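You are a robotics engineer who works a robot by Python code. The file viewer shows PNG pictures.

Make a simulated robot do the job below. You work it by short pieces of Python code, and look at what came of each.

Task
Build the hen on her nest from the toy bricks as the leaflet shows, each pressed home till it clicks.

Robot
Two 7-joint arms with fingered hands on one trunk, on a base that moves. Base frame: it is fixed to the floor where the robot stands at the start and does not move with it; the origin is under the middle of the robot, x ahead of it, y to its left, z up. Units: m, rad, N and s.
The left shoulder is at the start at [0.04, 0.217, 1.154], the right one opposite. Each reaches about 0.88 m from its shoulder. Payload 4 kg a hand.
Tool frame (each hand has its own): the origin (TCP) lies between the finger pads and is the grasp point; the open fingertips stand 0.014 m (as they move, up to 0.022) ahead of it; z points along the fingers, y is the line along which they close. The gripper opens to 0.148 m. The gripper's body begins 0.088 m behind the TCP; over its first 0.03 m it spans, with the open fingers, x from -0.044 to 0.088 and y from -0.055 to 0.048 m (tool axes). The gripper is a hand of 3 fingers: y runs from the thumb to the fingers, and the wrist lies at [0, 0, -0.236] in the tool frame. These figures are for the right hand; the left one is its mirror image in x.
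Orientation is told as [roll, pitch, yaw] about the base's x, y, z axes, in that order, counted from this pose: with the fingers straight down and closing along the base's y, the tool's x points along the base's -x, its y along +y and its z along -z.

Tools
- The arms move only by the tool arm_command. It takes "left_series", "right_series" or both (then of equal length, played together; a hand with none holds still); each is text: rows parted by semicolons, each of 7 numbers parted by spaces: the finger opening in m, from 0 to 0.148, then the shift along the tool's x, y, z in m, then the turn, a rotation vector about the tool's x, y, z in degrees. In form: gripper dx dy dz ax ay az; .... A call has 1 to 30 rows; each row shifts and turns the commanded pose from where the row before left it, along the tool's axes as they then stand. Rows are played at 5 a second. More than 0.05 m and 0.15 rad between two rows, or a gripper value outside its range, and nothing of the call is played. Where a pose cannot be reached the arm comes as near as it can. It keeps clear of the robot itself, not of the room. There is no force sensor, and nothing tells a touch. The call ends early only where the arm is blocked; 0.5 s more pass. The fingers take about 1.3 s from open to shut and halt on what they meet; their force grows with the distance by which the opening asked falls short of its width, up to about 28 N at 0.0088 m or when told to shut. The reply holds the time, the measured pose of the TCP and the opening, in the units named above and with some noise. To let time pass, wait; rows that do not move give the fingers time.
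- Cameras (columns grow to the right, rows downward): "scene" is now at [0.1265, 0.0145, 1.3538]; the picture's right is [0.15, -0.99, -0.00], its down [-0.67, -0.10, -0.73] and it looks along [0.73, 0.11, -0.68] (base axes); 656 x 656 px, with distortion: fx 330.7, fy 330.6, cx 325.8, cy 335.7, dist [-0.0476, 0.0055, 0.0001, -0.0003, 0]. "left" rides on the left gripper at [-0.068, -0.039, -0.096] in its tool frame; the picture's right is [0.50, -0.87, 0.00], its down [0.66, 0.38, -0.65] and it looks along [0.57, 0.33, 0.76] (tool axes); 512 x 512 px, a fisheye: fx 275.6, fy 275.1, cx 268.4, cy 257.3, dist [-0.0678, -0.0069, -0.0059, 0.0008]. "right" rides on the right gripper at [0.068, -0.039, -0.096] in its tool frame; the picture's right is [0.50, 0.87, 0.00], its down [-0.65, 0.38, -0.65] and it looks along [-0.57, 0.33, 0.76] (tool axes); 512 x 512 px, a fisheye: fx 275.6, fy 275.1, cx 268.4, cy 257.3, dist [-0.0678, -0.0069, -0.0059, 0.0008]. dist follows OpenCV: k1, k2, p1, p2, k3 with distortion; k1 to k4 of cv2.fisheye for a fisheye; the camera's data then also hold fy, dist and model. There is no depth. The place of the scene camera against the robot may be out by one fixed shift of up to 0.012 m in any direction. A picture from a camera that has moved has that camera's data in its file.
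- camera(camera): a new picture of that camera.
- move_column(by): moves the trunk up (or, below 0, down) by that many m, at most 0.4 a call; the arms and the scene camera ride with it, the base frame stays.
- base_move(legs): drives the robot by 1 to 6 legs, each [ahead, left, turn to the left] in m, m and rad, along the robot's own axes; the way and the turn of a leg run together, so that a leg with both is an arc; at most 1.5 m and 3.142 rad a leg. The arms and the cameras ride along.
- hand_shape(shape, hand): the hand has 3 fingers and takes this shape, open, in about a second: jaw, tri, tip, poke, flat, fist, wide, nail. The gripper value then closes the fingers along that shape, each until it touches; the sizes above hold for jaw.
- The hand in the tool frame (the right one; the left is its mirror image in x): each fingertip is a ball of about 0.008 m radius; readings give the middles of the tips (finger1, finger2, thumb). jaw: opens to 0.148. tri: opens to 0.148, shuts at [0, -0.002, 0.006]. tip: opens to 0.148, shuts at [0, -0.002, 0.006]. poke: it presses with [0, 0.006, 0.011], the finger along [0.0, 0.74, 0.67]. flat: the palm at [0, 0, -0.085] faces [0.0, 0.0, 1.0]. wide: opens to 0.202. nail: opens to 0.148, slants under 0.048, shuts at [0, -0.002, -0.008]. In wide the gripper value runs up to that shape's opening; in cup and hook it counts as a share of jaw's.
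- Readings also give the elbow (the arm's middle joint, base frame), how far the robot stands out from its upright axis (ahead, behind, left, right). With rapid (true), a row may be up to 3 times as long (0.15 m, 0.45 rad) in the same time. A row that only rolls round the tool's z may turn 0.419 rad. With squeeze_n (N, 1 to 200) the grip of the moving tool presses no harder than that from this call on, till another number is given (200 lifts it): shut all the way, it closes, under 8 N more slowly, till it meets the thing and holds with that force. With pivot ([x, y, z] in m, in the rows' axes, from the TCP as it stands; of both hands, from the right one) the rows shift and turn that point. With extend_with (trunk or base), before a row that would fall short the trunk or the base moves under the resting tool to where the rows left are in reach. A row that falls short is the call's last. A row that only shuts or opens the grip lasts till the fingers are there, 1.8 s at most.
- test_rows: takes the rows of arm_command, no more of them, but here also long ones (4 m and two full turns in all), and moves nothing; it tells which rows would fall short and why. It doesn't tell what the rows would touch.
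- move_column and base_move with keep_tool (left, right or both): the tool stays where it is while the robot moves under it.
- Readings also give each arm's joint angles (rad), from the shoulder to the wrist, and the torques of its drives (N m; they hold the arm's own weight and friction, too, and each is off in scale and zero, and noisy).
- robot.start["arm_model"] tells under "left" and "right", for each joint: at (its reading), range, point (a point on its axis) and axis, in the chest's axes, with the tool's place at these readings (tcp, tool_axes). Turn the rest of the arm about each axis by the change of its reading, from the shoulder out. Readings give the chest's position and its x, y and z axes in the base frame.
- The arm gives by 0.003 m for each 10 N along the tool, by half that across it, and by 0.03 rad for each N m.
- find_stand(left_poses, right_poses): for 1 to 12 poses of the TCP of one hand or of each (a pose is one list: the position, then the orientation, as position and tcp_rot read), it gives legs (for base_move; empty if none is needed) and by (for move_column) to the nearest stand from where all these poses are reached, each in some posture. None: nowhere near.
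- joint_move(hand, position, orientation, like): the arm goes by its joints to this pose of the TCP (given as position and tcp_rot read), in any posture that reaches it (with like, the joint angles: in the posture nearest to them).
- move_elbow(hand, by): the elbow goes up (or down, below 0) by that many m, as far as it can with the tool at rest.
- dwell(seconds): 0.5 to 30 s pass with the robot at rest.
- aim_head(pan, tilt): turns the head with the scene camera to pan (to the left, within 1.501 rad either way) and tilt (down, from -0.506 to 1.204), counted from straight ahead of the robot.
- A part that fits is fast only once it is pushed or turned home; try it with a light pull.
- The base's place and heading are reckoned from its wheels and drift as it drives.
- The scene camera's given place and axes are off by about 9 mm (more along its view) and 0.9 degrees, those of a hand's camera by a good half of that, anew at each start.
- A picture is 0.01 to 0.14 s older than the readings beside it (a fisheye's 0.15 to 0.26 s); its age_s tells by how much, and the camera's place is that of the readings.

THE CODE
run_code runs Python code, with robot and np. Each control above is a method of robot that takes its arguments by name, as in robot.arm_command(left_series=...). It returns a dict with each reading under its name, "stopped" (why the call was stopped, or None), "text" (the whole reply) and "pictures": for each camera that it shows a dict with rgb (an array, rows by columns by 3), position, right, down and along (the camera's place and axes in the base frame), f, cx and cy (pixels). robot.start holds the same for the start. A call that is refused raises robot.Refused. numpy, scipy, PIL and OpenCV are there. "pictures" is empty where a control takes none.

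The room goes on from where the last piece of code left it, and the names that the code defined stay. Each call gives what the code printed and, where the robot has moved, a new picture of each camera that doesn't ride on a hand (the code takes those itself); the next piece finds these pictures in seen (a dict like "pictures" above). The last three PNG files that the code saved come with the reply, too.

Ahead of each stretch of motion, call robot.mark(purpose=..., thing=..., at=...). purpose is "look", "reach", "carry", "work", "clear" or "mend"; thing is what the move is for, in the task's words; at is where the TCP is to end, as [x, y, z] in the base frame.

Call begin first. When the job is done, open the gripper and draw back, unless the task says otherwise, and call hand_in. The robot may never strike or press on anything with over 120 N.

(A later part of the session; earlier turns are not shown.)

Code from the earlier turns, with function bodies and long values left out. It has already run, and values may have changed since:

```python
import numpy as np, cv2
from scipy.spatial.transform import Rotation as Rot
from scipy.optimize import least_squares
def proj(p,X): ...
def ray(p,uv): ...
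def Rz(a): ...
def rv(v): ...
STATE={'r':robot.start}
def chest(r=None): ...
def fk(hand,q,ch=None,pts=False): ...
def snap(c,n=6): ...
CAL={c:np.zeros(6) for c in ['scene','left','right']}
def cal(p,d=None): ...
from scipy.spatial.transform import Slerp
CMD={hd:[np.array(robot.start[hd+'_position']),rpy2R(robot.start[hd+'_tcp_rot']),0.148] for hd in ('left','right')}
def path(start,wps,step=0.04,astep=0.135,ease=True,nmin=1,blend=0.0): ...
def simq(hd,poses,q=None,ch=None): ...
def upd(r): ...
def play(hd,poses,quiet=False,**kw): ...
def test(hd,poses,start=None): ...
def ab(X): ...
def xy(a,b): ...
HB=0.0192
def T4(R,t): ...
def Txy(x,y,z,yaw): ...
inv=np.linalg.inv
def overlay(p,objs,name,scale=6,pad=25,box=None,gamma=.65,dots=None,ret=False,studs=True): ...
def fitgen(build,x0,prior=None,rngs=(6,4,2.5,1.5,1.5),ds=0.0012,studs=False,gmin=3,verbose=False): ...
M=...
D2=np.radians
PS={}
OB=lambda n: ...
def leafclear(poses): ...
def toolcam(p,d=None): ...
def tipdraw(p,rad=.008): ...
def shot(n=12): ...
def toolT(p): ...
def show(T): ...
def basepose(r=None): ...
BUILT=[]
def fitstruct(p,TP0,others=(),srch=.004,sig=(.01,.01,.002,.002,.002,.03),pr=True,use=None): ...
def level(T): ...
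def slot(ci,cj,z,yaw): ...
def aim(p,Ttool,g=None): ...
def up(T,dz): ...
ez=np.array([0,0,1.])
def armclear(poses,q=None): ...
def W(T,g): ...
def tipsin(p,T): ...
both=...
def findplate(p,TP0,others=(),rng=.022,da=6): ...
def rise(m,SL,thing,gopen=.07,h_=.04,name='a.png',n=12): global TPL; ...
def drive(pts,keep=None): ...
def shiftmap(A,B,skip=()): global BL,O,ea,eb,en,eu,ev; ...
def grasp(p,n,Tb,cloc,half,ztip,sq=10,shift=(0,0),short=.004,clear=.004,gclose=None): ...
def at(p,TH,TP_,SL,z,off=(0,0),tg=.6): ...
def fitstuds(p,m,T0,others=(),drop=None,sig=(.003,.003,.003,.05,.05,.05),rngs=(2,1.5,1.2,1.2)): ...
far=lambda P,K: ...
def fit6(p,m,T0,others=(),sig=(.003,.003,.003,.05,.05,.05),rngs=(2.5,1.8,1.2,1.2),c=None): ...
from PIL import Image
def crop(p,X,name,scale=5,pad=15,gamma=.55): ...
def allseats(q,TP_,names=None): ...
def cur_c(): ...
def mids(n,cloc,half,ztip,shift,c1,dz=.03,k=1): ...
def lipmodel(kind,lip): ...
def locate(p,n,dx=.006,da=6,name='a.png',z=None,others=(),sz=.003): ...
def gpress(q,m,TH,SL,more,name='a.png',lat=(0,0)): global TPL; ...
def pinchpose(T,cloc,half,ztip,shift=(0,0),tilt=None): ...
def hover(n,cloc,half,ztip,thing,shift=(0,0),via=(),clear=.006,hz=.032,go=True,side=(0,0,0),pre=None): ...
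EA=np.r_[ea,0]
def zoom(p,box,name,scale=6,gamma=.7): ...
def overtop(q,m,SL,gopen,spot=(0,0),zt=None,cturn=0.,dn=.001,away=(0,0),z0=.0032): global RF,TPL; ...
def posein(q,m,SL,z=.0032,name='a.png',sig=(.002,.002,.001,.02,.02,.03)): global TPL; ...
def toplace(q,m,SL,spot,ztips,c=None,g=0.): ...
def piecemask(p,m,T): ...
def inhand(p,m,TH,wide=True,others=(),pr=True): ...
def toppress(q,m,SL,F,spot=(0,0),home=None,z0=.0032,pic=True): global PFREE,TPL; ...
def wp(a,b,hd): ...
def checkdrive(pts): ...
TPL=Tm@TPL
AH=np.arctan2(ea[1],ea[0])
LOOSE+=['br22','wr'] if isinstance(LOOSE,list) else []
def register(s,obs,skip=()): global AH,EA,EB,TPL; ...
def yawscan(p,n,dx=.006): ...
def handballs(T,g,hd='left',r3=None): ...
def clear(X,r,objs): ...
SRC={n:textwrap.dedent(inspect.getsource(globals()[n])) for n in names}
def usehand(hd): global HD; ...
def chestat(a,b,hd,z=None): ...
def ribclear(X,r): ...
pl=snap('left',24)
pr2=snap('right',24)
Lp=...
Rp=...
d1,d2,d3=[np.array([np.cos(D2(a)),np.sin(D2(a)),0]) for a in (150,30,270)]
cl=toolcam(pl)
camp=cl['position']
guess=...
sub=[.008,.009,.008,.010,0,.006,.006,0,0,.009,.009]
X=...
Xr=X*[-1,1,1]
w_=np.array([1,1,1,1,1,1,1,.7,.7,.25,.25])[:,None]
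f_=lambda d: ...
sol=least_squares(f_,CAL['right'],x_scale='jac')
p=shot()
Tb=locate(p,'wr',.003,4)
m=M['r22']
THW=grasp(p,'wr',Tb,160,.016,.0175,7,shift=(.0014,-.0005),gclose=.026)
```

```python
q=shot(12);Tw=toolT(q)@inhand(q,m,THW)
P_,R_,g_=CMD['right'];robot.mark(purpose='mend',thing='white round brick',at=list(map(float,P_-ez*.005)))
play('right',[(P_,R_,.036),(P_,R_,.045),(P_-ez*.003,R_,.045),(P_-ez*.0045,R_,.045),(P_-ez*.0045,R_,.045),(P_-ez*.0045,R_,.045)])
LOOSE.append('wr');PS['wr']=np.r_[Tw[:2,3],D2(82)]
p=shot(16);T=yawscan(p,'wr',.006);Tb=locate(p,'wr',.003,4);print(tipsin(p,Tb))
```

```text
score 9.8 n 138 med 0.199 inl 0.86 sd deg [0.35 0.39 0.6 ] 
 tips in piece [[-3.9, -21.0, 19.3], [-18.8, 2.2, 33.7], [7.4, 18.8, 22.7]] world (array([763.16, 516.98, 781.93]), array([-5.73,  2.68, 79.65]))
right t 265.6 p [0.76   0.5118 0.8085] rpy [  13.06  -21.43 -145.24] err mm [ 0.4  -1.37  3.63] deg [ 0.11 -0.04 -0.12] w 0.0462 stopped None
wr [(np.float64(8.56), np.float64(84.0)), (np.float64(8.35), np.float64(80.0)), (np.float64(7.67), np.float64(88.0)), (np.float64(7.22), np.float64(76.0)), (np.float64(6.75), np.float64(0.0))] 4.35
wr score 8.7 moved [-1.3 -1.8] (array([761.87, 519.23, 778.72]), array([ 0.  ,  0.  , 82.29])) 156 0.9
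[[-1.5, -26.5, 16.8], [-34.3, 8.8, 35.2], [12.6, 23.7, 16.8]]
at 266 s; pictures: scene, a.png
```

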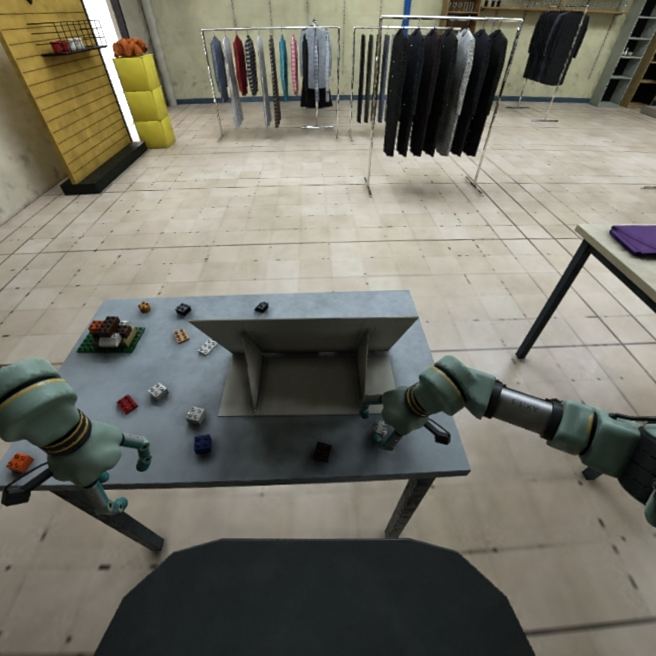

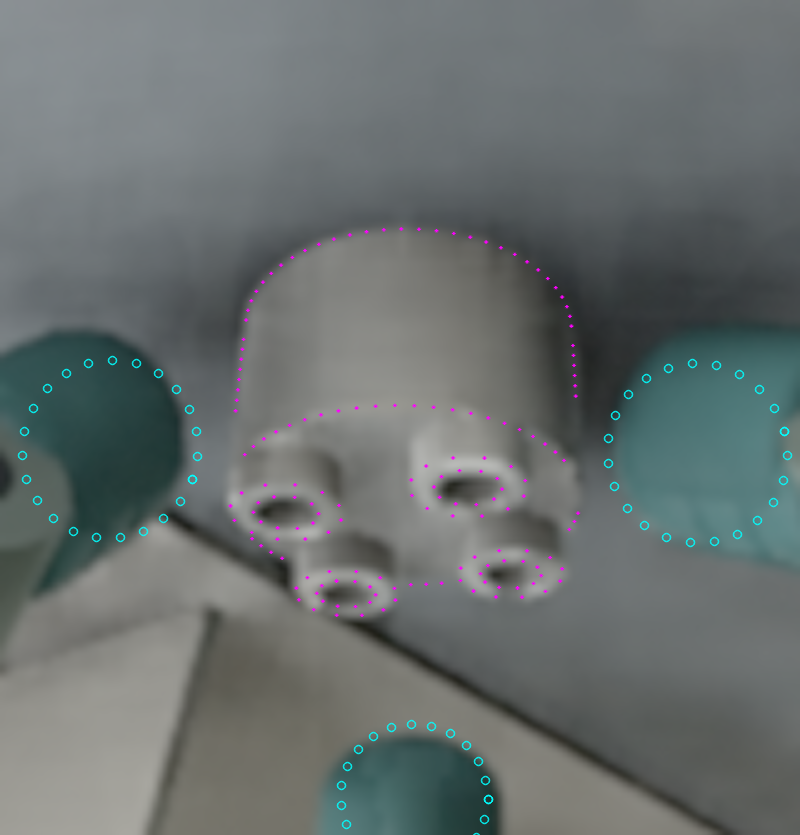

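```python
P_,R_,g_=CMD['right'];u=Tb[:3,:2]@np.array([np.cos(D2(165)),np.sin(D2(165))]);ctr=P_+(Tb[:3,3]-toolT(p)[:3,3])
Rr=Rz(D2(-3.5));P2=ctr+Rr@(P_-ctr)+u*.002-ez*.003;R2=Rr@R_
play('right',[(P2,R2,.045)]*3+[(P2,R2,.026)]*3,squeeze_n=7);print(STATE['r']['right_fingertips'])
q=shot(12);THW0=inv(T4(R2,toolT(p)[:3,3]+P2-P_))@Tb;THW=inhand(q,m,THW0);overlay(q,[(m,toolT(q)@THW)],'b.png',4,50,dots=tipdraw(q,.008),gamma=.55);LOOSE.remove('wr')
```

```text
right t 267.7 p [0.7585 0.5113 0.8047] rpy [  12.89  -21.54 -148.45] err mm [-0.   -0.16  2.83] deg [0.19 0.13 0.11] w 0.033 stopped None
[[0.0178, 0.0147, 0.0052], [-0.0116, 0.0068, 0.0019], [0.0008, -0.0243, 0.0055]]
score 10.5 n 142 med 0.202 inl 0.8 sd deg [0.34 0.38 0.63] 
 tips in piece [[-4.1, -21.2, 13.4], [-17.5, 3.2, 26.2], [9.6, 19.0, 14.0]] world (array([761.69, 514.76, 780.69]), array([-3.11,  2.7 , 76.94]))
at 268 s; pictures: scene, b.png
```

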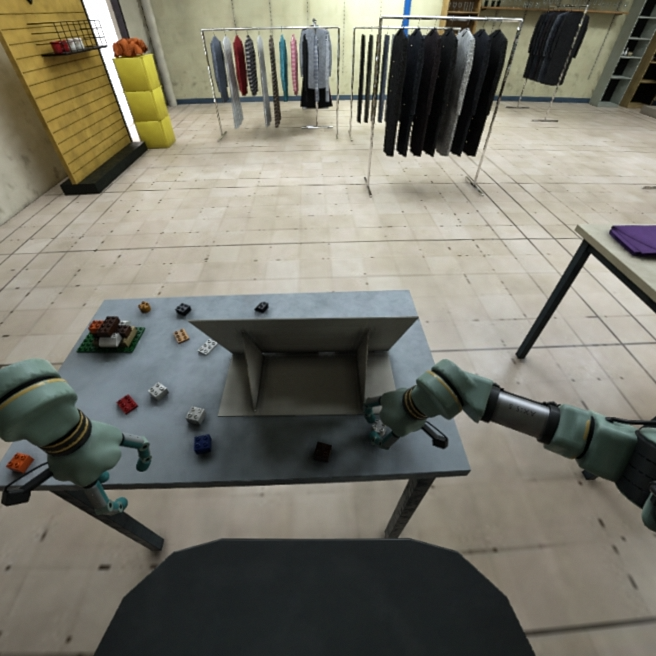

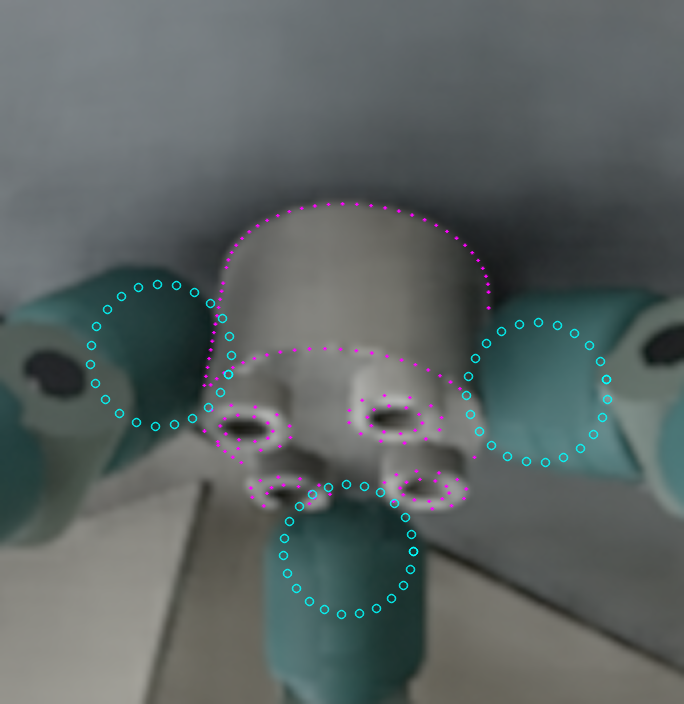

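```python
P_,R_,g_=CMD['right'];b0=basepose();rest=np.r_[b0[:2]+Rz(b0[2])[:2,:2]@np.array([.36,-.31]),.96]
pp=path(CMD['right'],[(P_+ez*.035,R_,g_),(rest,R_,g_)],blend=.8);pp=[(P_+ez*.006,R_,g_)]+pp+[pp[-1]]*2
print(len(pp),test('right',pp),leafclear(pp).min(),ab(rest[:2]))
robot.mark(purpose='carry',thing='white round brick',at=list(map(float,rest)))
play('right',pp);print(STATE['r']['right_fingertips'],STATE['r']['right_joint angles'])
q=shot(12);THW=inhand(q,m,THW);overlay(q,[(m,toolT(q)@THW)],'b.png',4,50,dots=tipdraw(q,.008),gamma=.55)
```

```text
13 every row is in reach 0.057265552282306106 [[0.6241 0.9994]]
right t 270.5 p [0.862  0.7286 0.9638] rpy [  12.95  -21.54 -148.45] err mm [1.76 0.36 3.8 ] deg [0.14 0.1  0.13] w 0.0325 stopped None
[[0.0222, 0.0127, 0.0066], [-0.0116, 0.0068, 0.0019], [0.0008, -0.0243, 0.0055]] [0.857, 1.494, -1.129, 2.325, -2.061, 1.141, 1.665]
score 10.5 n 144 med 0.161 inl 0.83 sd deg [0.31 0.32 0.59] 
 tips in piece [[-3.9, -22.2, 13.9], [-17.1, 6.1, 28.8], [10.5, 18.1, 13.7]] world (array([863.11, 734.95, 937.55]), array([ 1.34, -0.9 , 82.98]))
at 271 s; pictures: scene, b.png
```

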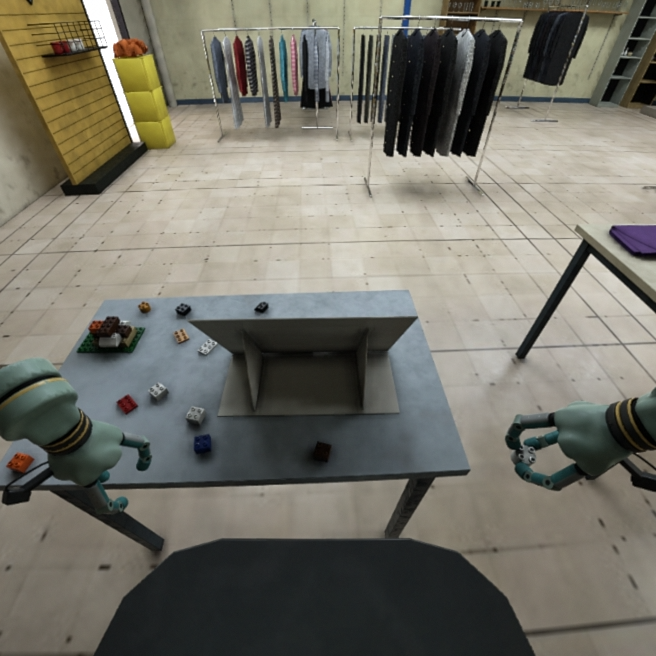

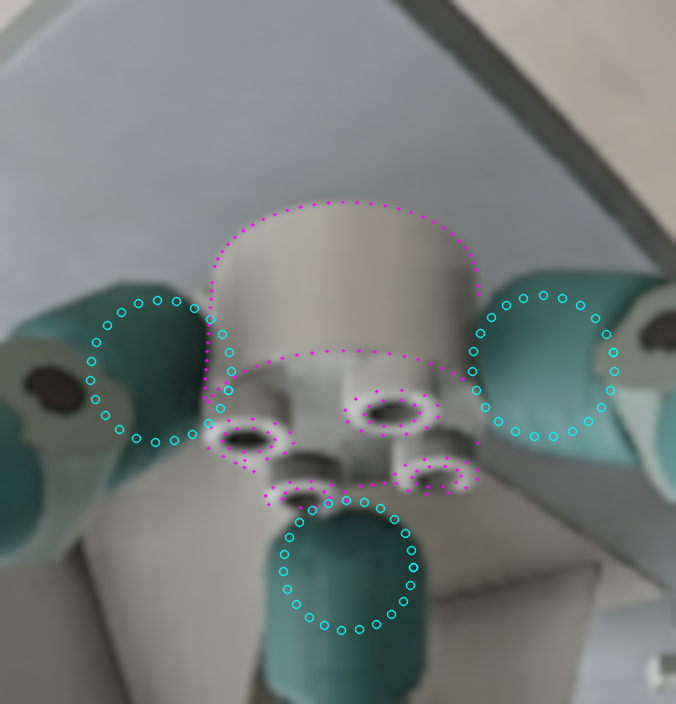

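```python
THW_log=[(STATE['r']['time'],THW.copy())]
usehand('left');TILT=0.;print(cur_c())
PS['br22'][:2]=xy(.540,.696)
Tg=pinchpose(OB('br22')[1],270,.016,.017)
def simto(Ts,q0=None,ch=None):
    ch=ch or chest();q0=np.array(STATE['r'][HD+'_joint angles'] if q0 is None else q0);p0,R0_=fk(HD,q0,ch)
    pp=path((p0,R0_,0),[W(T,0) for T in Ts]);Q,E=simq(HD,pp,q0,ch);return Q[-1].round(2),E.max().round(4),len(pp)
via=mids('br22',270,.016,.017,(0,0),-5,.0)
q1,e,n=simto([T4(via[0][1],via[0][0]),up(Tg,.03)]);print(q1,e,n)
chE=chestat(.21,-.36,50);SL=slot(1.5,2.5,2*HB,0);Tp=pinchpose(TPL@SL,180,.016,.017)
wE=wp(.21,-.36,50);b0=basepose();TE=Txy(wE[0],wE[1],0,wE[2]);TB=Txy(b0[0],b0[1],0,b0[2]);Tc=TB@inv(TE)@up(Tp,.05);print('carry pose',ab(Tc[:2,3]),Tc[2,3])
q2,e,n=simto([up(Tg,.08),Tc],q1);print(q2,e,n)
q3,e,n=simto([Tp],q2,chE);print(q3,e,n)
for nm in('or2','blk'):
  for cl in (0,90,180,270):
    T=pinchpose(OB(nm)[1],cl,.016,.017);print(nm,cl,round(np.degrees(PS[nm][2]-AH)+cl),simto([T],q3,chE))
```

```text
149.14092140354128
[ 1.55  0.09 -2.19  1.68 -1.98  1.12  0.  ] 0.0001 22
carry pose [[0.5653 0.3398]] 0.8966057684024537
[ 1.94  0.97 -2.55  2.02 -1.96  1.03 -2.82] 0.0002 20
[ 1.78  0.93 -2.53  1.95 -2.02  0.93 -2.74] 0.0 2
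or2 0 -12 (array([ 1.47, -0.04, -2.27,  1.06, -1.57,  1.07, -2.98]), np.float64(0.4601), 15)
or2 90 78 (array([ 1.45,  0.01, -2.21,  1.05, -1.64,  1.12, -2.98]), np.float64(0.0036), 11)
or2 180 168 (array([ 1.38,  0.1 , -2.03,  1.18, -1.91,  1.25, -1.35]), np.float64(0.0), 13)
or2 270 258 (array([ 1.26,  0.11, -1.8 ,  1.17, -2.18,  1.45,  0.16]), np.float64(0.0002), 24)
blk 0 -25 (array([ 1.68,  1.06, -2.55,  1.49, -1.58,  0.8 , -2.98]), np.float64(0.7265), 17)
blk 90 65 (array([ 1.63,  1.07, -2.5 ,  1.42, -1.57,  0.83, -2.98]), np.float64(0.2805), 7)
blk 180 155 (array([ 1.59,  1.15, -2.4 ,  1.44, -1.66,  0.89, -2.37]), np.float64(0.0002), 11)
blk 270 245 (array([ 1.47,  1.21, -2.21,  1.53, -1.84,  0.99, -0.72]), np.float64(0.0002), 22)
at 271 s; pictures: none, as the robot has not moved
```

```python
p=hover('br22',270,.016,.017,'brown 2x2 brick',via=via)
Tb=locate(p,'br22',.012,8)
```

```text
25 every row is in reach leaflet 0.056 (np.float64(0.08), array([ 1.55,  0.09, -2.19,  1.69, -1.98,  1.13,  0.  ]), np.float64(0.0))
left t 276.3 p [0.858  0.4122 0.8349] rpy [   0.23    0.4  -155.73] err mm [ 1.76 -0.17 -0.1 ] deg [-0.05 -0.46  0.27] w 0.0527 stopped None
[1.548, 0.093, -2.185, 1.707, -2.0, 1.131, 0.026]
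br22 score 7.0 moved [ -3.8 -10.6] (array([838.68, 403.2 , 776.6 ]), array([ 0.  ,  0.  , 85.14])) 218 0.99
at 276 s; pictures: scene, a.png
```

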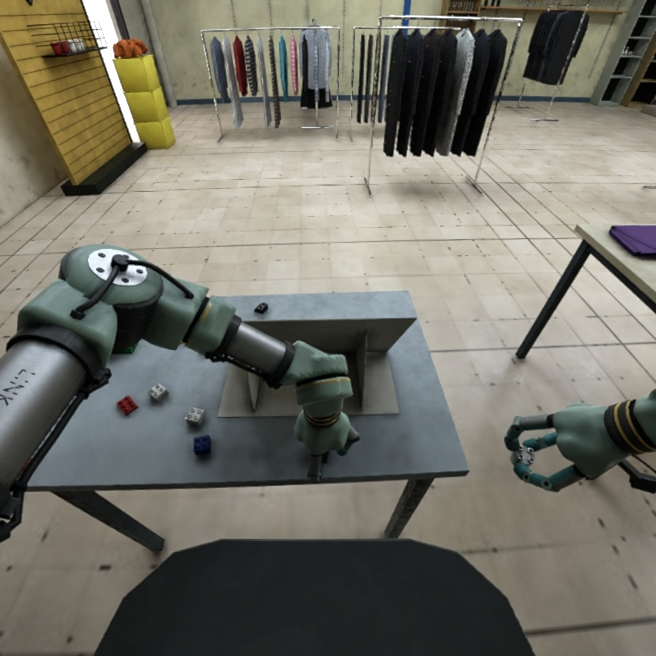

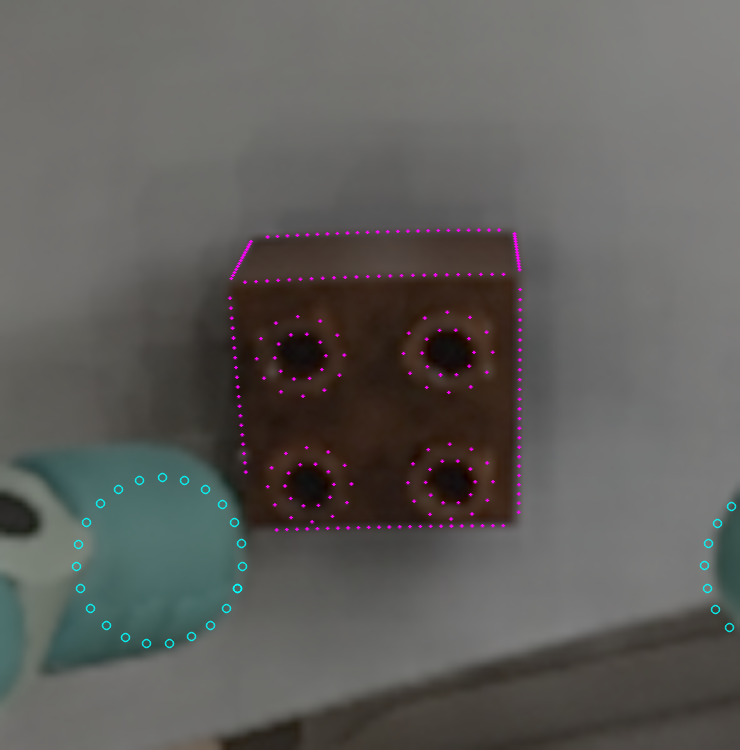

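```python
SRC['grasp']=SRC['grasp'].replace("play('left',pp+[pp[-1]],quiet=True)","play('left',pp+[pp[-1]]*2,quiet=True)").replace("Tb=locate(q,n,.003,0,None);","Tb0=Tb;Tb=locate(q,n,.005,0,None,z=Tb[2,3]);assert abs((np.degrees(np.arctan2(Tb[1,0],Tb[0,0])-np.arctan2(Tb0[1,0],Tb0[0,0]))+180)%360-180)<4 and np.linalg.norm(Tb[:3,3]-Tb0[:3,3])<.007,'fit jumped';")
usehand('left');m=M['b22']
TH=grasp(p,'br22',Tb,270,.016,.0185,9,gclose=.025)
```

```text
br22 score 5.7 moved [0.1 1.4] (array([838.83, 404.57, 779.18]), array([ 0.  ,  0.  , 84.69])) 201 0.9
 tips before closing [[-30.1, 4.3, 17.1], [-1.3, -43.2, 16.8], [25.6, 5.2, 17.6]]
 rest mm [2.4 1.7 1.5]
left t 279.9 p [0.8522 0.4034 0.8024] rpy [   0.11   -0.17 -154.76] err mm [ 0.27 -0.75 -1.19] deg [-0.24 -0.18  0.26] w 0.0323 stopped None
[[-0.0185, 0.0145, 0.0045], [0.0096, 0.0056, 0.001], [0.0002, -0.0235, 0.0051]]
score 6.3 n 208 med 0.196 inl 0.88 sd deg [0.31 0.48 0.27] 
 tips in piece [[-21.3, -2.9, 19.4], [-0.1, -23.5, 22.2], [21.0, -1.2, 18.6]] world (array([841.32, 405.1 , 779.81]), array([-1.49, -0.15, 86.8 ]))
at 280 s; pictures: scene, b.png
```

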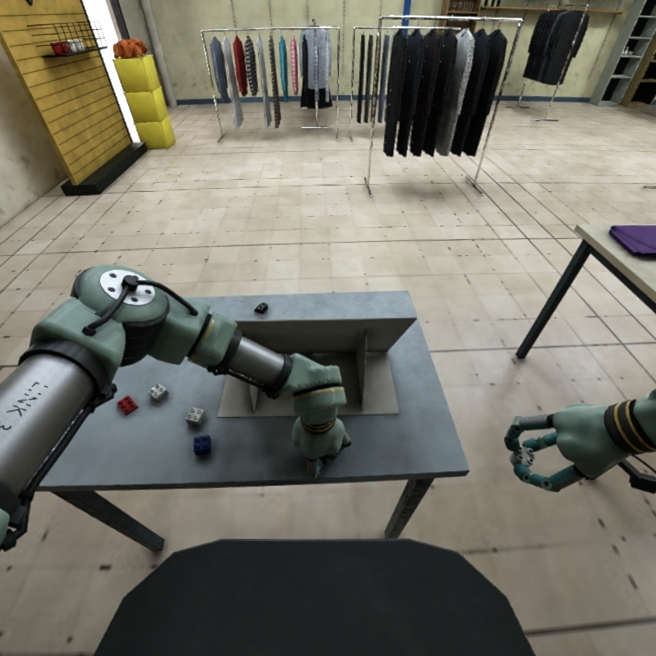

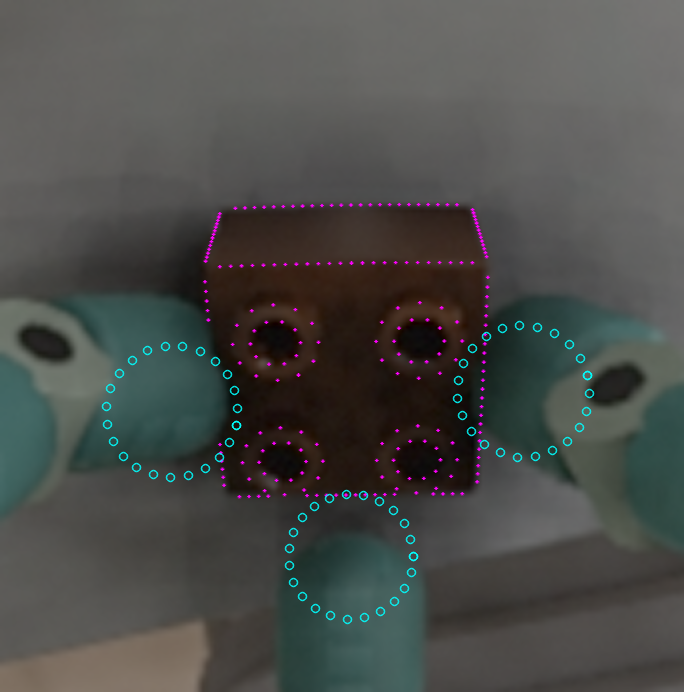

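```python
r=upd(robot.camera(camera='left')) if False else None
q=shot(16);TH1=inhand(q,m,TH);overlay(q,[(m,toolT(q)@TH1)],'b.png',4,50,dots=tipdraw(q,.008),gamma=.55);print(q.get('age_s'))
```

```text
score 6.4 n 211 med 0.201 inl 0.92 sd deg [0.32 0.46 0.27] 
 tips in piece [[-21.4, -2.9, 19.4], [-0.1, -23.5, 22.2], [21.0, -1.2, 18.7]] world (array([841.36, 405.08, 779.77]), array([-1.64, -0.04, 86.8 ]))
0.218
at 280 s; pictures: b.png
```

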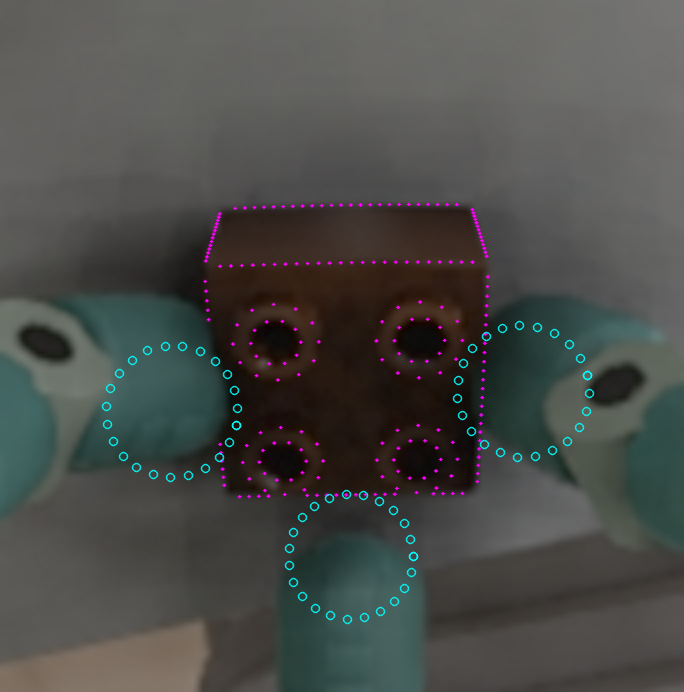

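```python
P_,R_,g_=CMD['left'];robot.mark(purpose='carry',thing='brown 2x2 brick',at=list(map(float,(TPL@SL@inv(TH))[:3,3])))
play('left',[(P_+ez*z,R_,g_) for z in (.004,.014,.03,.04,.04)]);print(STATE['r']['left_fingertips'])
q=shot(16);TH=inhand(q,m,TH);overlay(q,[(m,toolT(q)@TH)],'b.png',4,50,dots=tipdraw(q,.008),gamma=.55)
```

```text
left t 281.2 p [0.8534 0.4035 0.8409] rpy [   0.11   -0.17 -154.76] err mm [ 1.47 -0.65 -2.69] deg [-0.24 -0.18  0.26] w 0.0306 stopped None
[[-0.0189, 0.0148, 0.0064], [0.0096, 0.0063, 0.001], [-0.0002, -0.024, 0.0067]]
score 7.8 n 195 med 0.149 inl 0.91 sd deg [0.29 0.45 0.27] 
 tips in piece [[-21.9, -1.0, 17.7], [-1.4, -22.8, 22.2], [21.1, -0.1, 17.4]] world (array([844.54, 403.47, 818.54]), array([-2.31,  0.09, 88.35]))
at 281 s; pictures: scene, b.png
```

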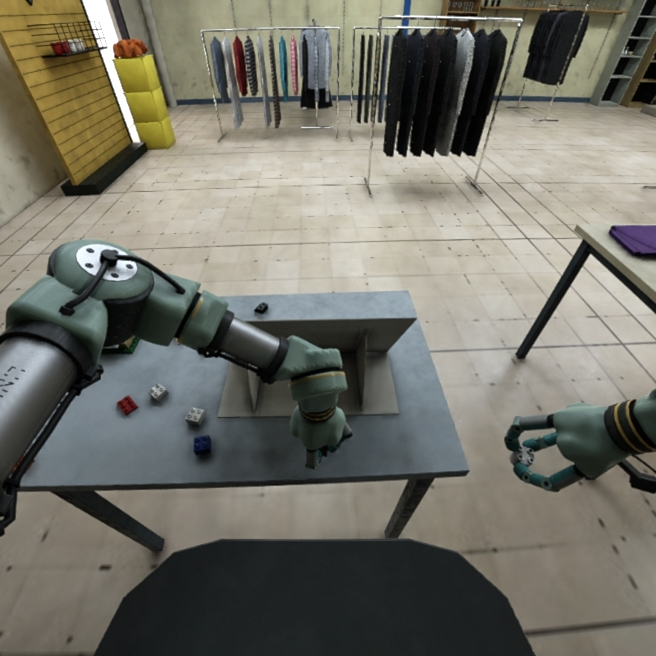

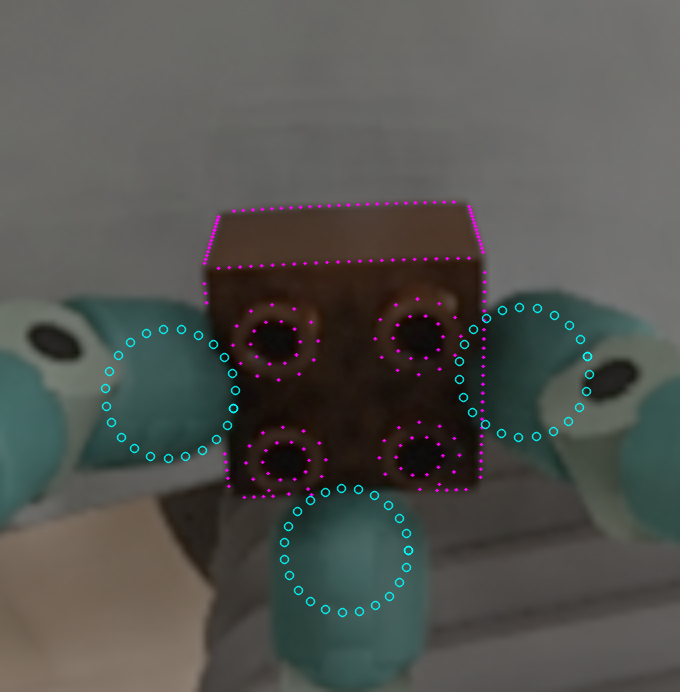

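```python
SL=slot(1.5,2.5,2*HB,-90)
Tp=TPL@SL@Txy(0,-.005,.055,0)@inv(TH);Tc=TB@inv(TE)@Tp;P_,R_,g_=CMD['left']
Rm=Slerp([0,1],Rot.from_matrix([R_,Tc[:3,:3]]))(.35).as_matrix()
pp=path(CMD['left'],[(P_+(Tc[:3,3]-P_)*.35+ez*.025+EA*.01,Rm,g_),W(Tc,g_)],blend=1.)
print(len(pp),test('left',pp),leafclear(pp).min(),armclear(pp),Tc[:3,3])
play('left',pp);print(STATE['r']['left_joint angles'])
pts=[wp(.97,-.08,122),wp(.21,-.36,50)];checkdrive(pts)
pts=[wp(.99,-.05,125),wp(.72,-.38,90),wp(.21,-.36,50)];checkdrive(pts)
```

```text
19 every row is in reach 0.06026379916073936 (np.float64(0.08), array([ 1.94,  0.98, -2.55,  1.99, -1.87,  1.03, -2.96]), np.float64(0.0002)) [0.941  0.0694 0.9023]
left t 286.1 p [0.9415 0.0677 0.9018] rpy [-1.32 -2.12 75.11] err mm [ 0.53 -1.66 -0.46] deg [-0.13 -0.27  0.28] w 0.0311 stopped None
[1.874, 1.047, -2.402, 2.005, -1.946, 1.171, -3.002]
leg [ 2.14 -3.72  5.31] len 4.29 table edge min 0.084 a -0.55 0.97 b -0.49 1.09
   left [(0.56, 0.34), (0.29, 0.61), (-0.03, 0.41), (0.08, 0.05), (0.46, 0.07)]
   right [(0.62, 1.0), (-0.33, 0.82), (-0.39, -0.15), (0.53, -0.44), (1.04, 0.39)]
leg [-0.36  0.79 -1.26] len 0.87 table edge min 0.325 a 0.21 0.97 b -0.39 -0.08
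   left [(0.46, 0.07), (0.39, 0.06), (0.31, 0.08), (0.25, 0.11), (0.19, 0.17)]
   right [(1.04, 0.39), (1.04, 0.19), (0.97, -0.01), (0.85, -0.17), (0.68, -0.28)]
leg [ 2.19 -3.79  5.36] len 4.37 table edge min 0.085 a -0.57 0.99 b -0.5 1.1
   left [(0.56, 0.34), (0.28, 0.61), (-0.05, 0.4), (0.08, 0.03), (0.47, 0.07)]
   right [(0.62, 1.0), (-0.35, 0.82), (-0.4, -0.17), (0.55, -0.44), (1.04, 0.42)]
leg [-0.24  0.36 -0.61] len 0.43 table edge min 0.366 a 0.72 0.99 b -0.38 -0.05
   left [(0.47, 0.07), (0.45, 0.05), (0.42, 0.04), (0.4, 0.02), (0.37, 0.02)]
   right [(1.04, 0.42), (1.06, 0.31), (1.07, 0.2), (1.06, 0.09), (1.03, -0.02)]
leg [-0.16  0.5  -0.7 ] len 0.52 table edge min 0.360 a 0.21 0.72 b -0.42 -0.36
   left [(0.37, 0.02), (0.31, 0.04), (0.27, 0.08), (0.23, 0.12), (0.19, 0.17)]
   right [(1.03, -0.02), (0.96, -0.11), (0.88, -0.18), (0.78, -0.24), (0.68, -0.28)]
at 286 s; pictures: scene
```

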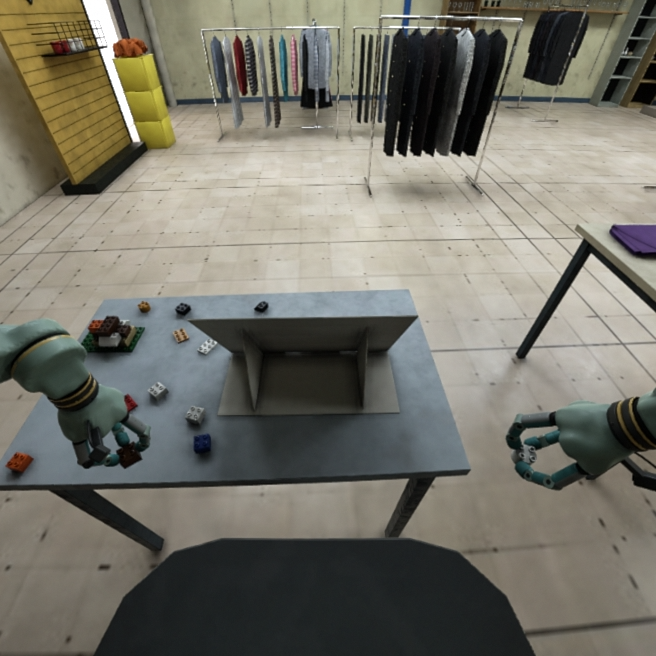

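```python
def legs_to(pts):
    "straight legs with the turn spread over them; pts=(x,y,heading) in the base frame"
    cur=basepose();L=[]
    for t in pts:
        dth=(t[2]-cur[2]+np.pi)%(2*np.pi)-np.pi;d=Rz(-cur[2])[:2,:2]@(np.array(t[:2])-cur[:2])
        if abs(dth)>1e-6:
            A_=np.array([[np.sin(dth),-(1-np.cos(dth))],[1-np.cos(dth),np.sin(dth)]])/dth;d=np.linalg.solve(A_,d)
        L.append([float(d[0]),float(d[1]),float(dth)]);cur=np.array(t,float)
    return L
Tp0=TPL@SL@inv(TH)
for st in ((.21,-.36,50),(.14,-.36,44),(.10,-.35,42),(.06,-.34,38),(.10,-.34,30)):
    ch=chestat(*st);q3,e,n=simto([Tp0],None,ch);print(st,q3,e)
    for nm,cl in(('or2',180),('blk',180),('blk',270)): print('   ',nm,cl,simto([pinchpose(OB(nm)[1],cl,.016,.017)],q3,ch))
```

```text
(0.21, -0.36, 50) [ 1.71  0.99 -2.39  1.93 -2.    1.04 -2.92] 0.0
    or2 180 (array([ 1.35,  0.12, -1.95,  1.18, -2.01,  1.32, -1.37]), np.float64(0.0), 13)
    blk 180 (array([ 1.51,  1.18, -2.27,  1.45, -1.74,  0.96, -2.37]), np.float64(0.0002), 11)
    blk 270 (array([ 1.4 ,  1.23, -2.09,  1.54, -1.89,  1.04, -0.73]), np.float64(0.0002), 23)
(0.14, -0.36, 44) [ 1.69  0.96 -2.36  1.9  -1.98  1.04 -2.81] 0.0
    or2 180 (array([ 1.34,  0.04, -1.96,  0.9 , -1.87,  1.31, -1.5 ]), np.float64(0.0001), 13)
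    blk 180 (array([ 1.51,  1.2 , -2.26,  1.5 , -1.79,  0.96, -2.21]), np.float64(0.0002), 11)
    blk 270 (array([ 1.39,  1.24, -2.07,  1.58, -1.94,  1.05, -0.57]), np.float64(0.0002), 23)
(0.1, -0.35, 42) [ 1.67  0.9  -2.33  1.89 -1.97  1.05 -2.74] 0.0
    or2 180 (array([ 1.31, -0.07, -1.97,  0.65, -1.81,  1.35, -1.63]), np.float64(0.0001), 13)
    blk 180 (array([ 1.5 ,  1.18, -2.24,  1.55, -1.84,  0.98, -2.09]), np.float64(0.0002), 11)
    blk 270 (array([ 1.36,  1.22, -2.03,  1.62, -1.99,  1.08, -0.47]), np.float64(0.0002), 23)
(0.06, -0.34, 38) [ 1.66  0.9  -2.31  1.88 -1.98  1.05 -2.67] 0.0
    or2 180 (array([ 1.24, -0.23, -1.95,  0.19, -1.74,  1.42, -1.89]), np.float64(0.0007), 13)
    blk 180 (array([ 1.5 ,  1.2 , -2.23,  1.6 , -1.89,  0.98, -1.98]), np.float64(0.0001), 11)
    blk 270 (array([ 1.34,  1.23, -2.01,  1.67, -2.03,  1.09, -0.36]), np.float64(0.0002), 23)
(0.1, -0.34, 30) [ 1.74  1.21 -2.43  2.06 -2.13  1.07 -2.62] 0.0001
    or2 180 (array([ 1.36,  0.28, -1.95,  1.09, -1.91,  1.28, -1.29]), np.float64(0.0), 13)
    blk 180 (array([ 1.62,  1.5 , -2.4 ,  1.7 , -1.94,  0.93, -2.01]), np.float64(0.0002), 11)
    blk 270 (array([ 1.49,  1.51, -2.26,  1.77, -2.03,  0.96, -0.35]), np.float64(0.0002), 23)
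at 286 s; pictures: none, as the robot has not moved
```

```python
pts=[wp(.96,-.14,118),wp(.10,-.35,30)];checkdrive(pts)
```

```text
leg [-0.44  0.73 -1.04] len 0.85 table edge min 0.372 a 0.96 1.08 b -0.14 0.68
   left [(0.56, 0.34), (0.57, 0.26), (0.55, 0.18), (0.52, 0.11), (0.46, 0.04)]
   right [(0.62, 1.0), (0.8, 0.88), (0.93, 0.72), (1.03, 0.53), (1.06, 0.32)]
leg [-0.49  0.85 -1.54] len 0.98 table edge min 0.350 a 0.1 0.96 b -0.44 -0.14
   left [(0.46, 0.04), (0.4, 0.04), (0.34, 0.06), (0.3, 0.1), (0.27, 0.15)]
   right [(1.06, 0.32), (1.06, 0.07), (0.97, -0.16), (0.8, -0.34), (0.57, -0.44)]
at 286 s; pictures: none, as the robot has not moved
```

```python
upd(robot.aim_head(pan=.72,tilt=.85))
r=drive(pts)
q=shot(12);Image.fromarray((255*(np.clip(cv2.resize(q['rgb'],None,fx=2,fy=2,interpolation=cv2.INTER_CUBIC),0,255)/255)**.7).astype(np.uint8)).save('b.png')
def checkwr(name=None):
    global THW
    h0=HD;usehand('right');q=shot(10);THW=inhand(q,M['r22'],THW,False);THW_log.append((STATE['r']['time'],THW.copy()))
    if name:overlay(q,[(M['r22'],toolT(q)@THW)],name,4,50,dots=tipdraw(q,.008),gamma=.55)
    print('wr in hand, change',show(inv(THW_log[0][1])@THW));usehand(h0)
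checkwr('c.png')
```

```text
base [ 0.6058 -0.6961  0.663 ] ab [[ 0.073  -0.3383]] 38.0 None [1.873, 1.045, -2.4, 2.004, -1.944, 1.168, -3.009]
left t 296.8 p [ 0.7048 -0.1744  0.9006] rpy [ -1.15  -2.29 -77.69] err mm [0. 0. 0.] deg [0. 0. 0.] w 0.0311 stopped None
score 11.2 n 156 med 0.195 inl 0.85 sd deg [0.3  0.34 0.58] 
 tips in piece [[-3.1, -21.5, 12.9], [-17.1, 5.8, 27.6], [9.7, 17.9, 14.1]] world (array([1082.03, -725.95,  938.06]), array([ -0.09,  -0.31, -69.73]))
wr in hand, change (array([-0.83, -0.41,  0.29]), array([-1.46,  0.68, -0.37]))
at 297 s; pictures: scene, b.png, c.png
```

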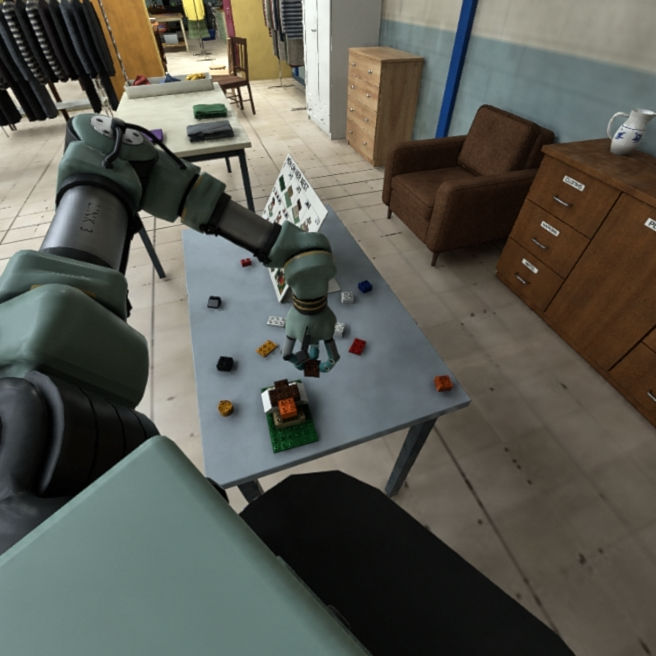

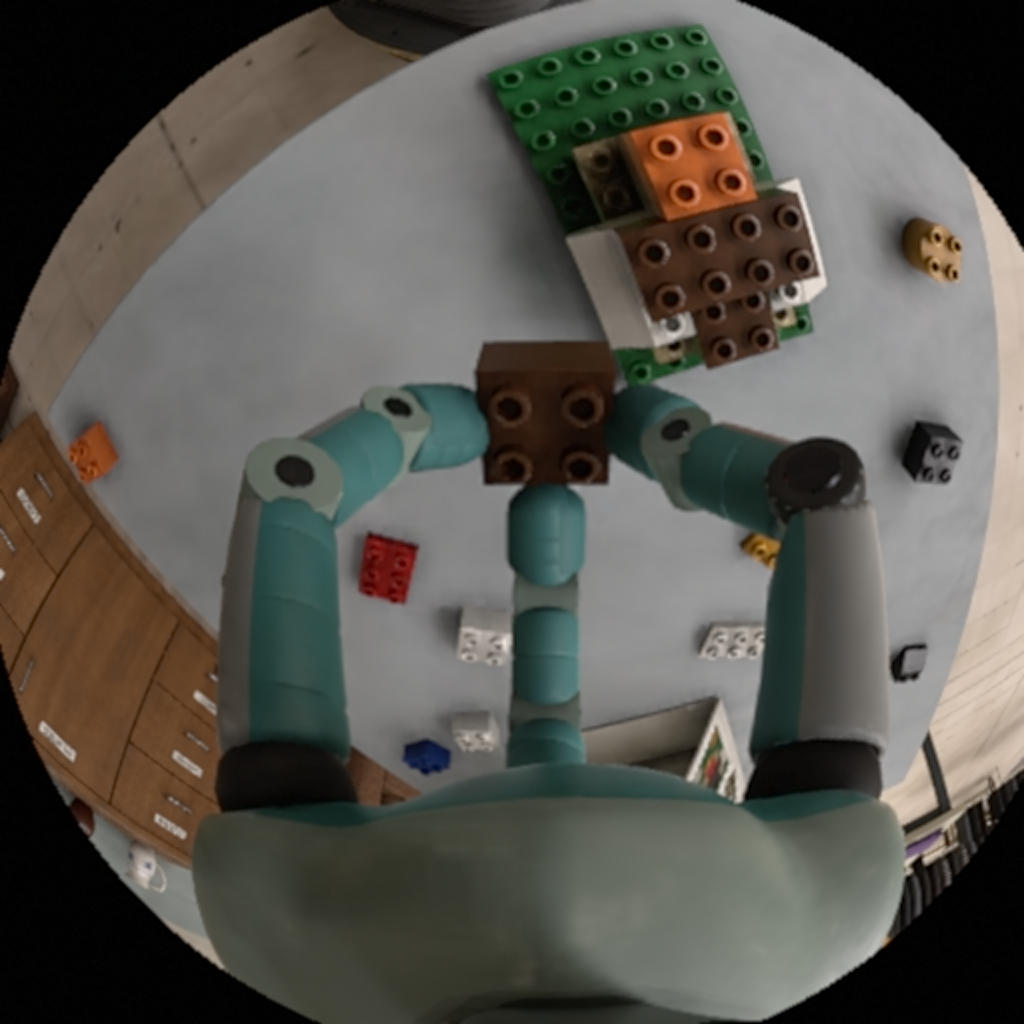

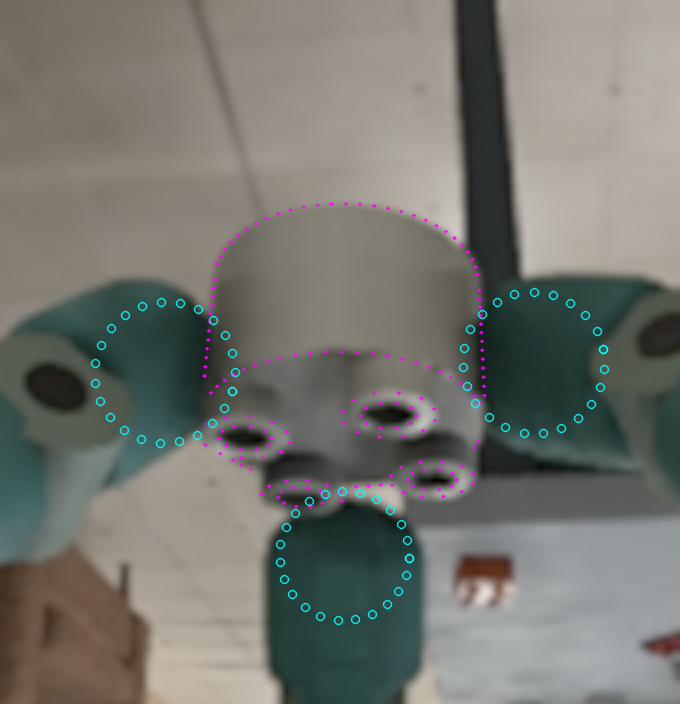

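```python
s=snap('scene',12)
register(s,{'or2':(443.5,383),'redp':(357,346),'w22b':(347.5,296.5),'blue':(365,286),'yelp':(267,348),'blk':(225,364),'blks':(214,301.5),'yr':(225.5,408),'reds':(246,262)})
Tw=toolT(q)@TH;TP0=findplate(q,TPL,[(m,Tw)],.024,6);TP_=fitstruct(q,TP0,[(m,Tw)],.002);print(((TP_-TPL)[:3,3]*1000).round(1),show(TPL));TPL=level(TP_)
TH,TPL,rel=both(q,m,TH,SL,TPL,True)
for n in('blk','yr'):
    try: locate(q,n,.014,8,None)
    except Exception as e: print(n,e)
```

```text
map turned -4.09
{'or2': [9.0, -0.0], 'redp': [-2.0, 1.0], 'w22b': [0.0, 2.0], 'blue': [-1.0, -2.0], 'yelp': [-1.0, 2.0], 'blk': [-2.0, 1.0], 'blks': [0.0, 2.0], 'yr': [-4.0, 4.0], 'reds': [3.0, -10.0]} base [[ 0.081 -0.356]] 29.8
plate (array([ 635.46, -219.24,  785.34]), array([ -0.02,   0.01, -84.86])) n 1685 med 0.115 inl 0.93
[-13.9   4.1   0.1] (array([ 649.36, -223.38,  785.21]), array([  0.  ,   0.  , -84.13]))
score 10.1 n 184 med 0.158 inl 0.92 sd deg [0.31 0.48 0.27] 
 tips in piece [[-21.1, -0.7, 17.8], [0.3, -21.6, 22.3], [20.8, 0.5, 17.2]] world (array([ 700.53, -185.13,  877.72]), array([  1.13,  -0.06, 162.95]))
plate (array([ 635.46, -219.24,  785.35]), array([ -0.02,   0.01, -84.86])) n 1685 med 0.116 inl 0.93
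piece in its slot: mm, deg (array([-67.84,  19.84,  53.99]), array([  1.13,  -0.04, -22.19]))
blk score 9.6 moved [-13.9   9.9] (array([495.38, -53.4 , 775.41]), array([  0.  ,   0.  , -18.67])) 222 0.89
yr score 8.1 moved [-7.9  5.1] (array([ 504.77, -185.76,  779.8 ]), array([  0.  ,   0.  , -44.86])) 152 0.82
at 297 s; pictures: a.png
```

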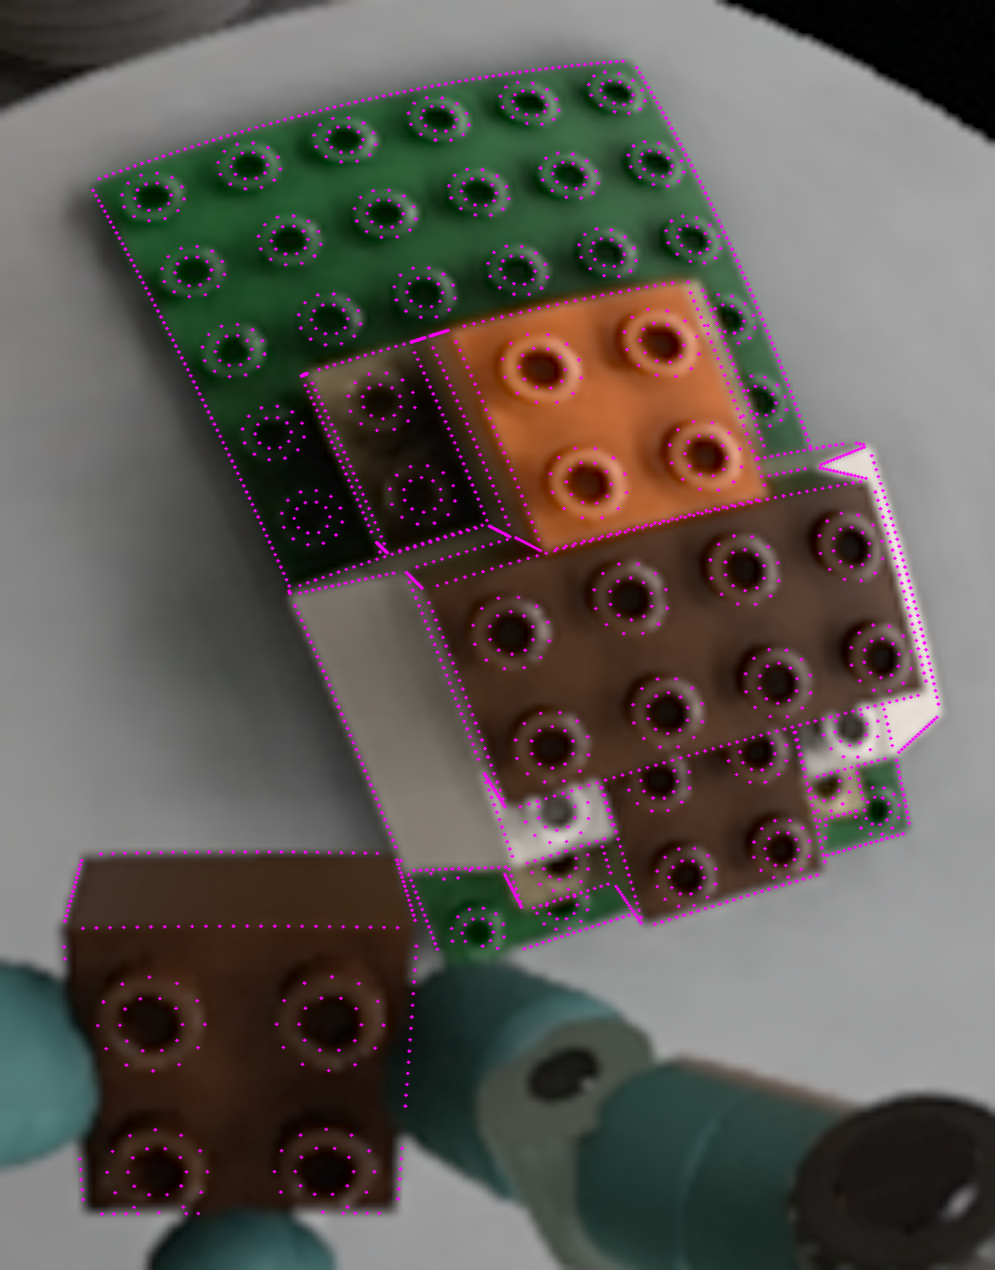

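```python
shiftmap([[0,0]],[[-.012,.005]],skip=('blk','yr'))
def zscaled(k,TP_):
    out=[(M['base'],TP_@Txy(0,0,-M['base']['H'],0))]
    for n,m_,T in BUILT:
        T2=T.copy();T2[2,3]=(T[2,3]+m_['H'])*k-m_['H'];out.append((m_,TP_@T2))
    return out
c=cal(q);Tw=toolT(q)@TH
x,info=fitgen(lambda x:[(q,c,[(a,b,1) for a,b in zscaled(1+x[6],TPL@T4(rv(x[3:6]),x[:3]))]+[(m,Tw,0)])],np.zeros(7),lambda x:x/np.array([.01,.01,.005,.01,.01,.03,.05]),studs=True,rngs=(2,1.5,1.2),ds=.0016)
print(x.round(4),info['sd'].round(4),info['med'])
Tt=TPL@SL@Txy(0,-.005,.026,0)@inv(TH);P_,R_,g_=CMD['left'];w=aim(q,Tt)
pp=path(CMD['left'],[(w[0]+ez*.012+(P_-w[0])*[.3,.3,0],Slerp([0,1],Rot.from_matrix([R_,w[1]]))(.8).as_matrix(),g_),w],step=.025,blend=.8);pp+=[pp[-1]]*2
print(test('left',pp));play('left',pp);print(STATE['r']['left_joint angles'])
q=shot();TH,TPL,rel=both(q,m,TH,SL,TPL,False,.005)
```

```text
map turned 0.0
[ 0.     -0.     -0.0001 -0.0018  0.0006  0.0001  0.0051] [0.     0.0001 0.0002 0.0015 0.0011 0.0007 0.0053] 0.112
every row is in reach
left t 298.4 p [ 0.6298 -0.1556  0.8738] rpy [ -0.34  -1.32 -55.46] err mm [-0.58  0.09  0.94] deg [ 0.13 -0.16  0.07] w 0.0311 stopped None
[1.702, 1.318, -2.241, 2.046, -2.135, 1.251, -2.782]
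score 9.5 n 172 med 0.186 inl 0.87 sd deg [0.4  0.65 0.31] 
 tips in piece [[-21.0, -0.7, 17.8], [0.4, -21.5, 22.7], [20.9, 0.5, 17.7]] world (array([ 632.47, -167.7 ,  850.95]), array([   0.46,    0.89, -174.94]))
plate (array([ 636.14, -221.17,  785.88]), array([  0.01,  -0.05, -84.5 ])) n 1444 med 0.126 inl 0.91
piece in its slot: mm, deg (array([-1.48, -5.51, 26.72]), array([ 0.41,  0.88, -0.44]))
at 298 s; pictures: scene, a.png
```

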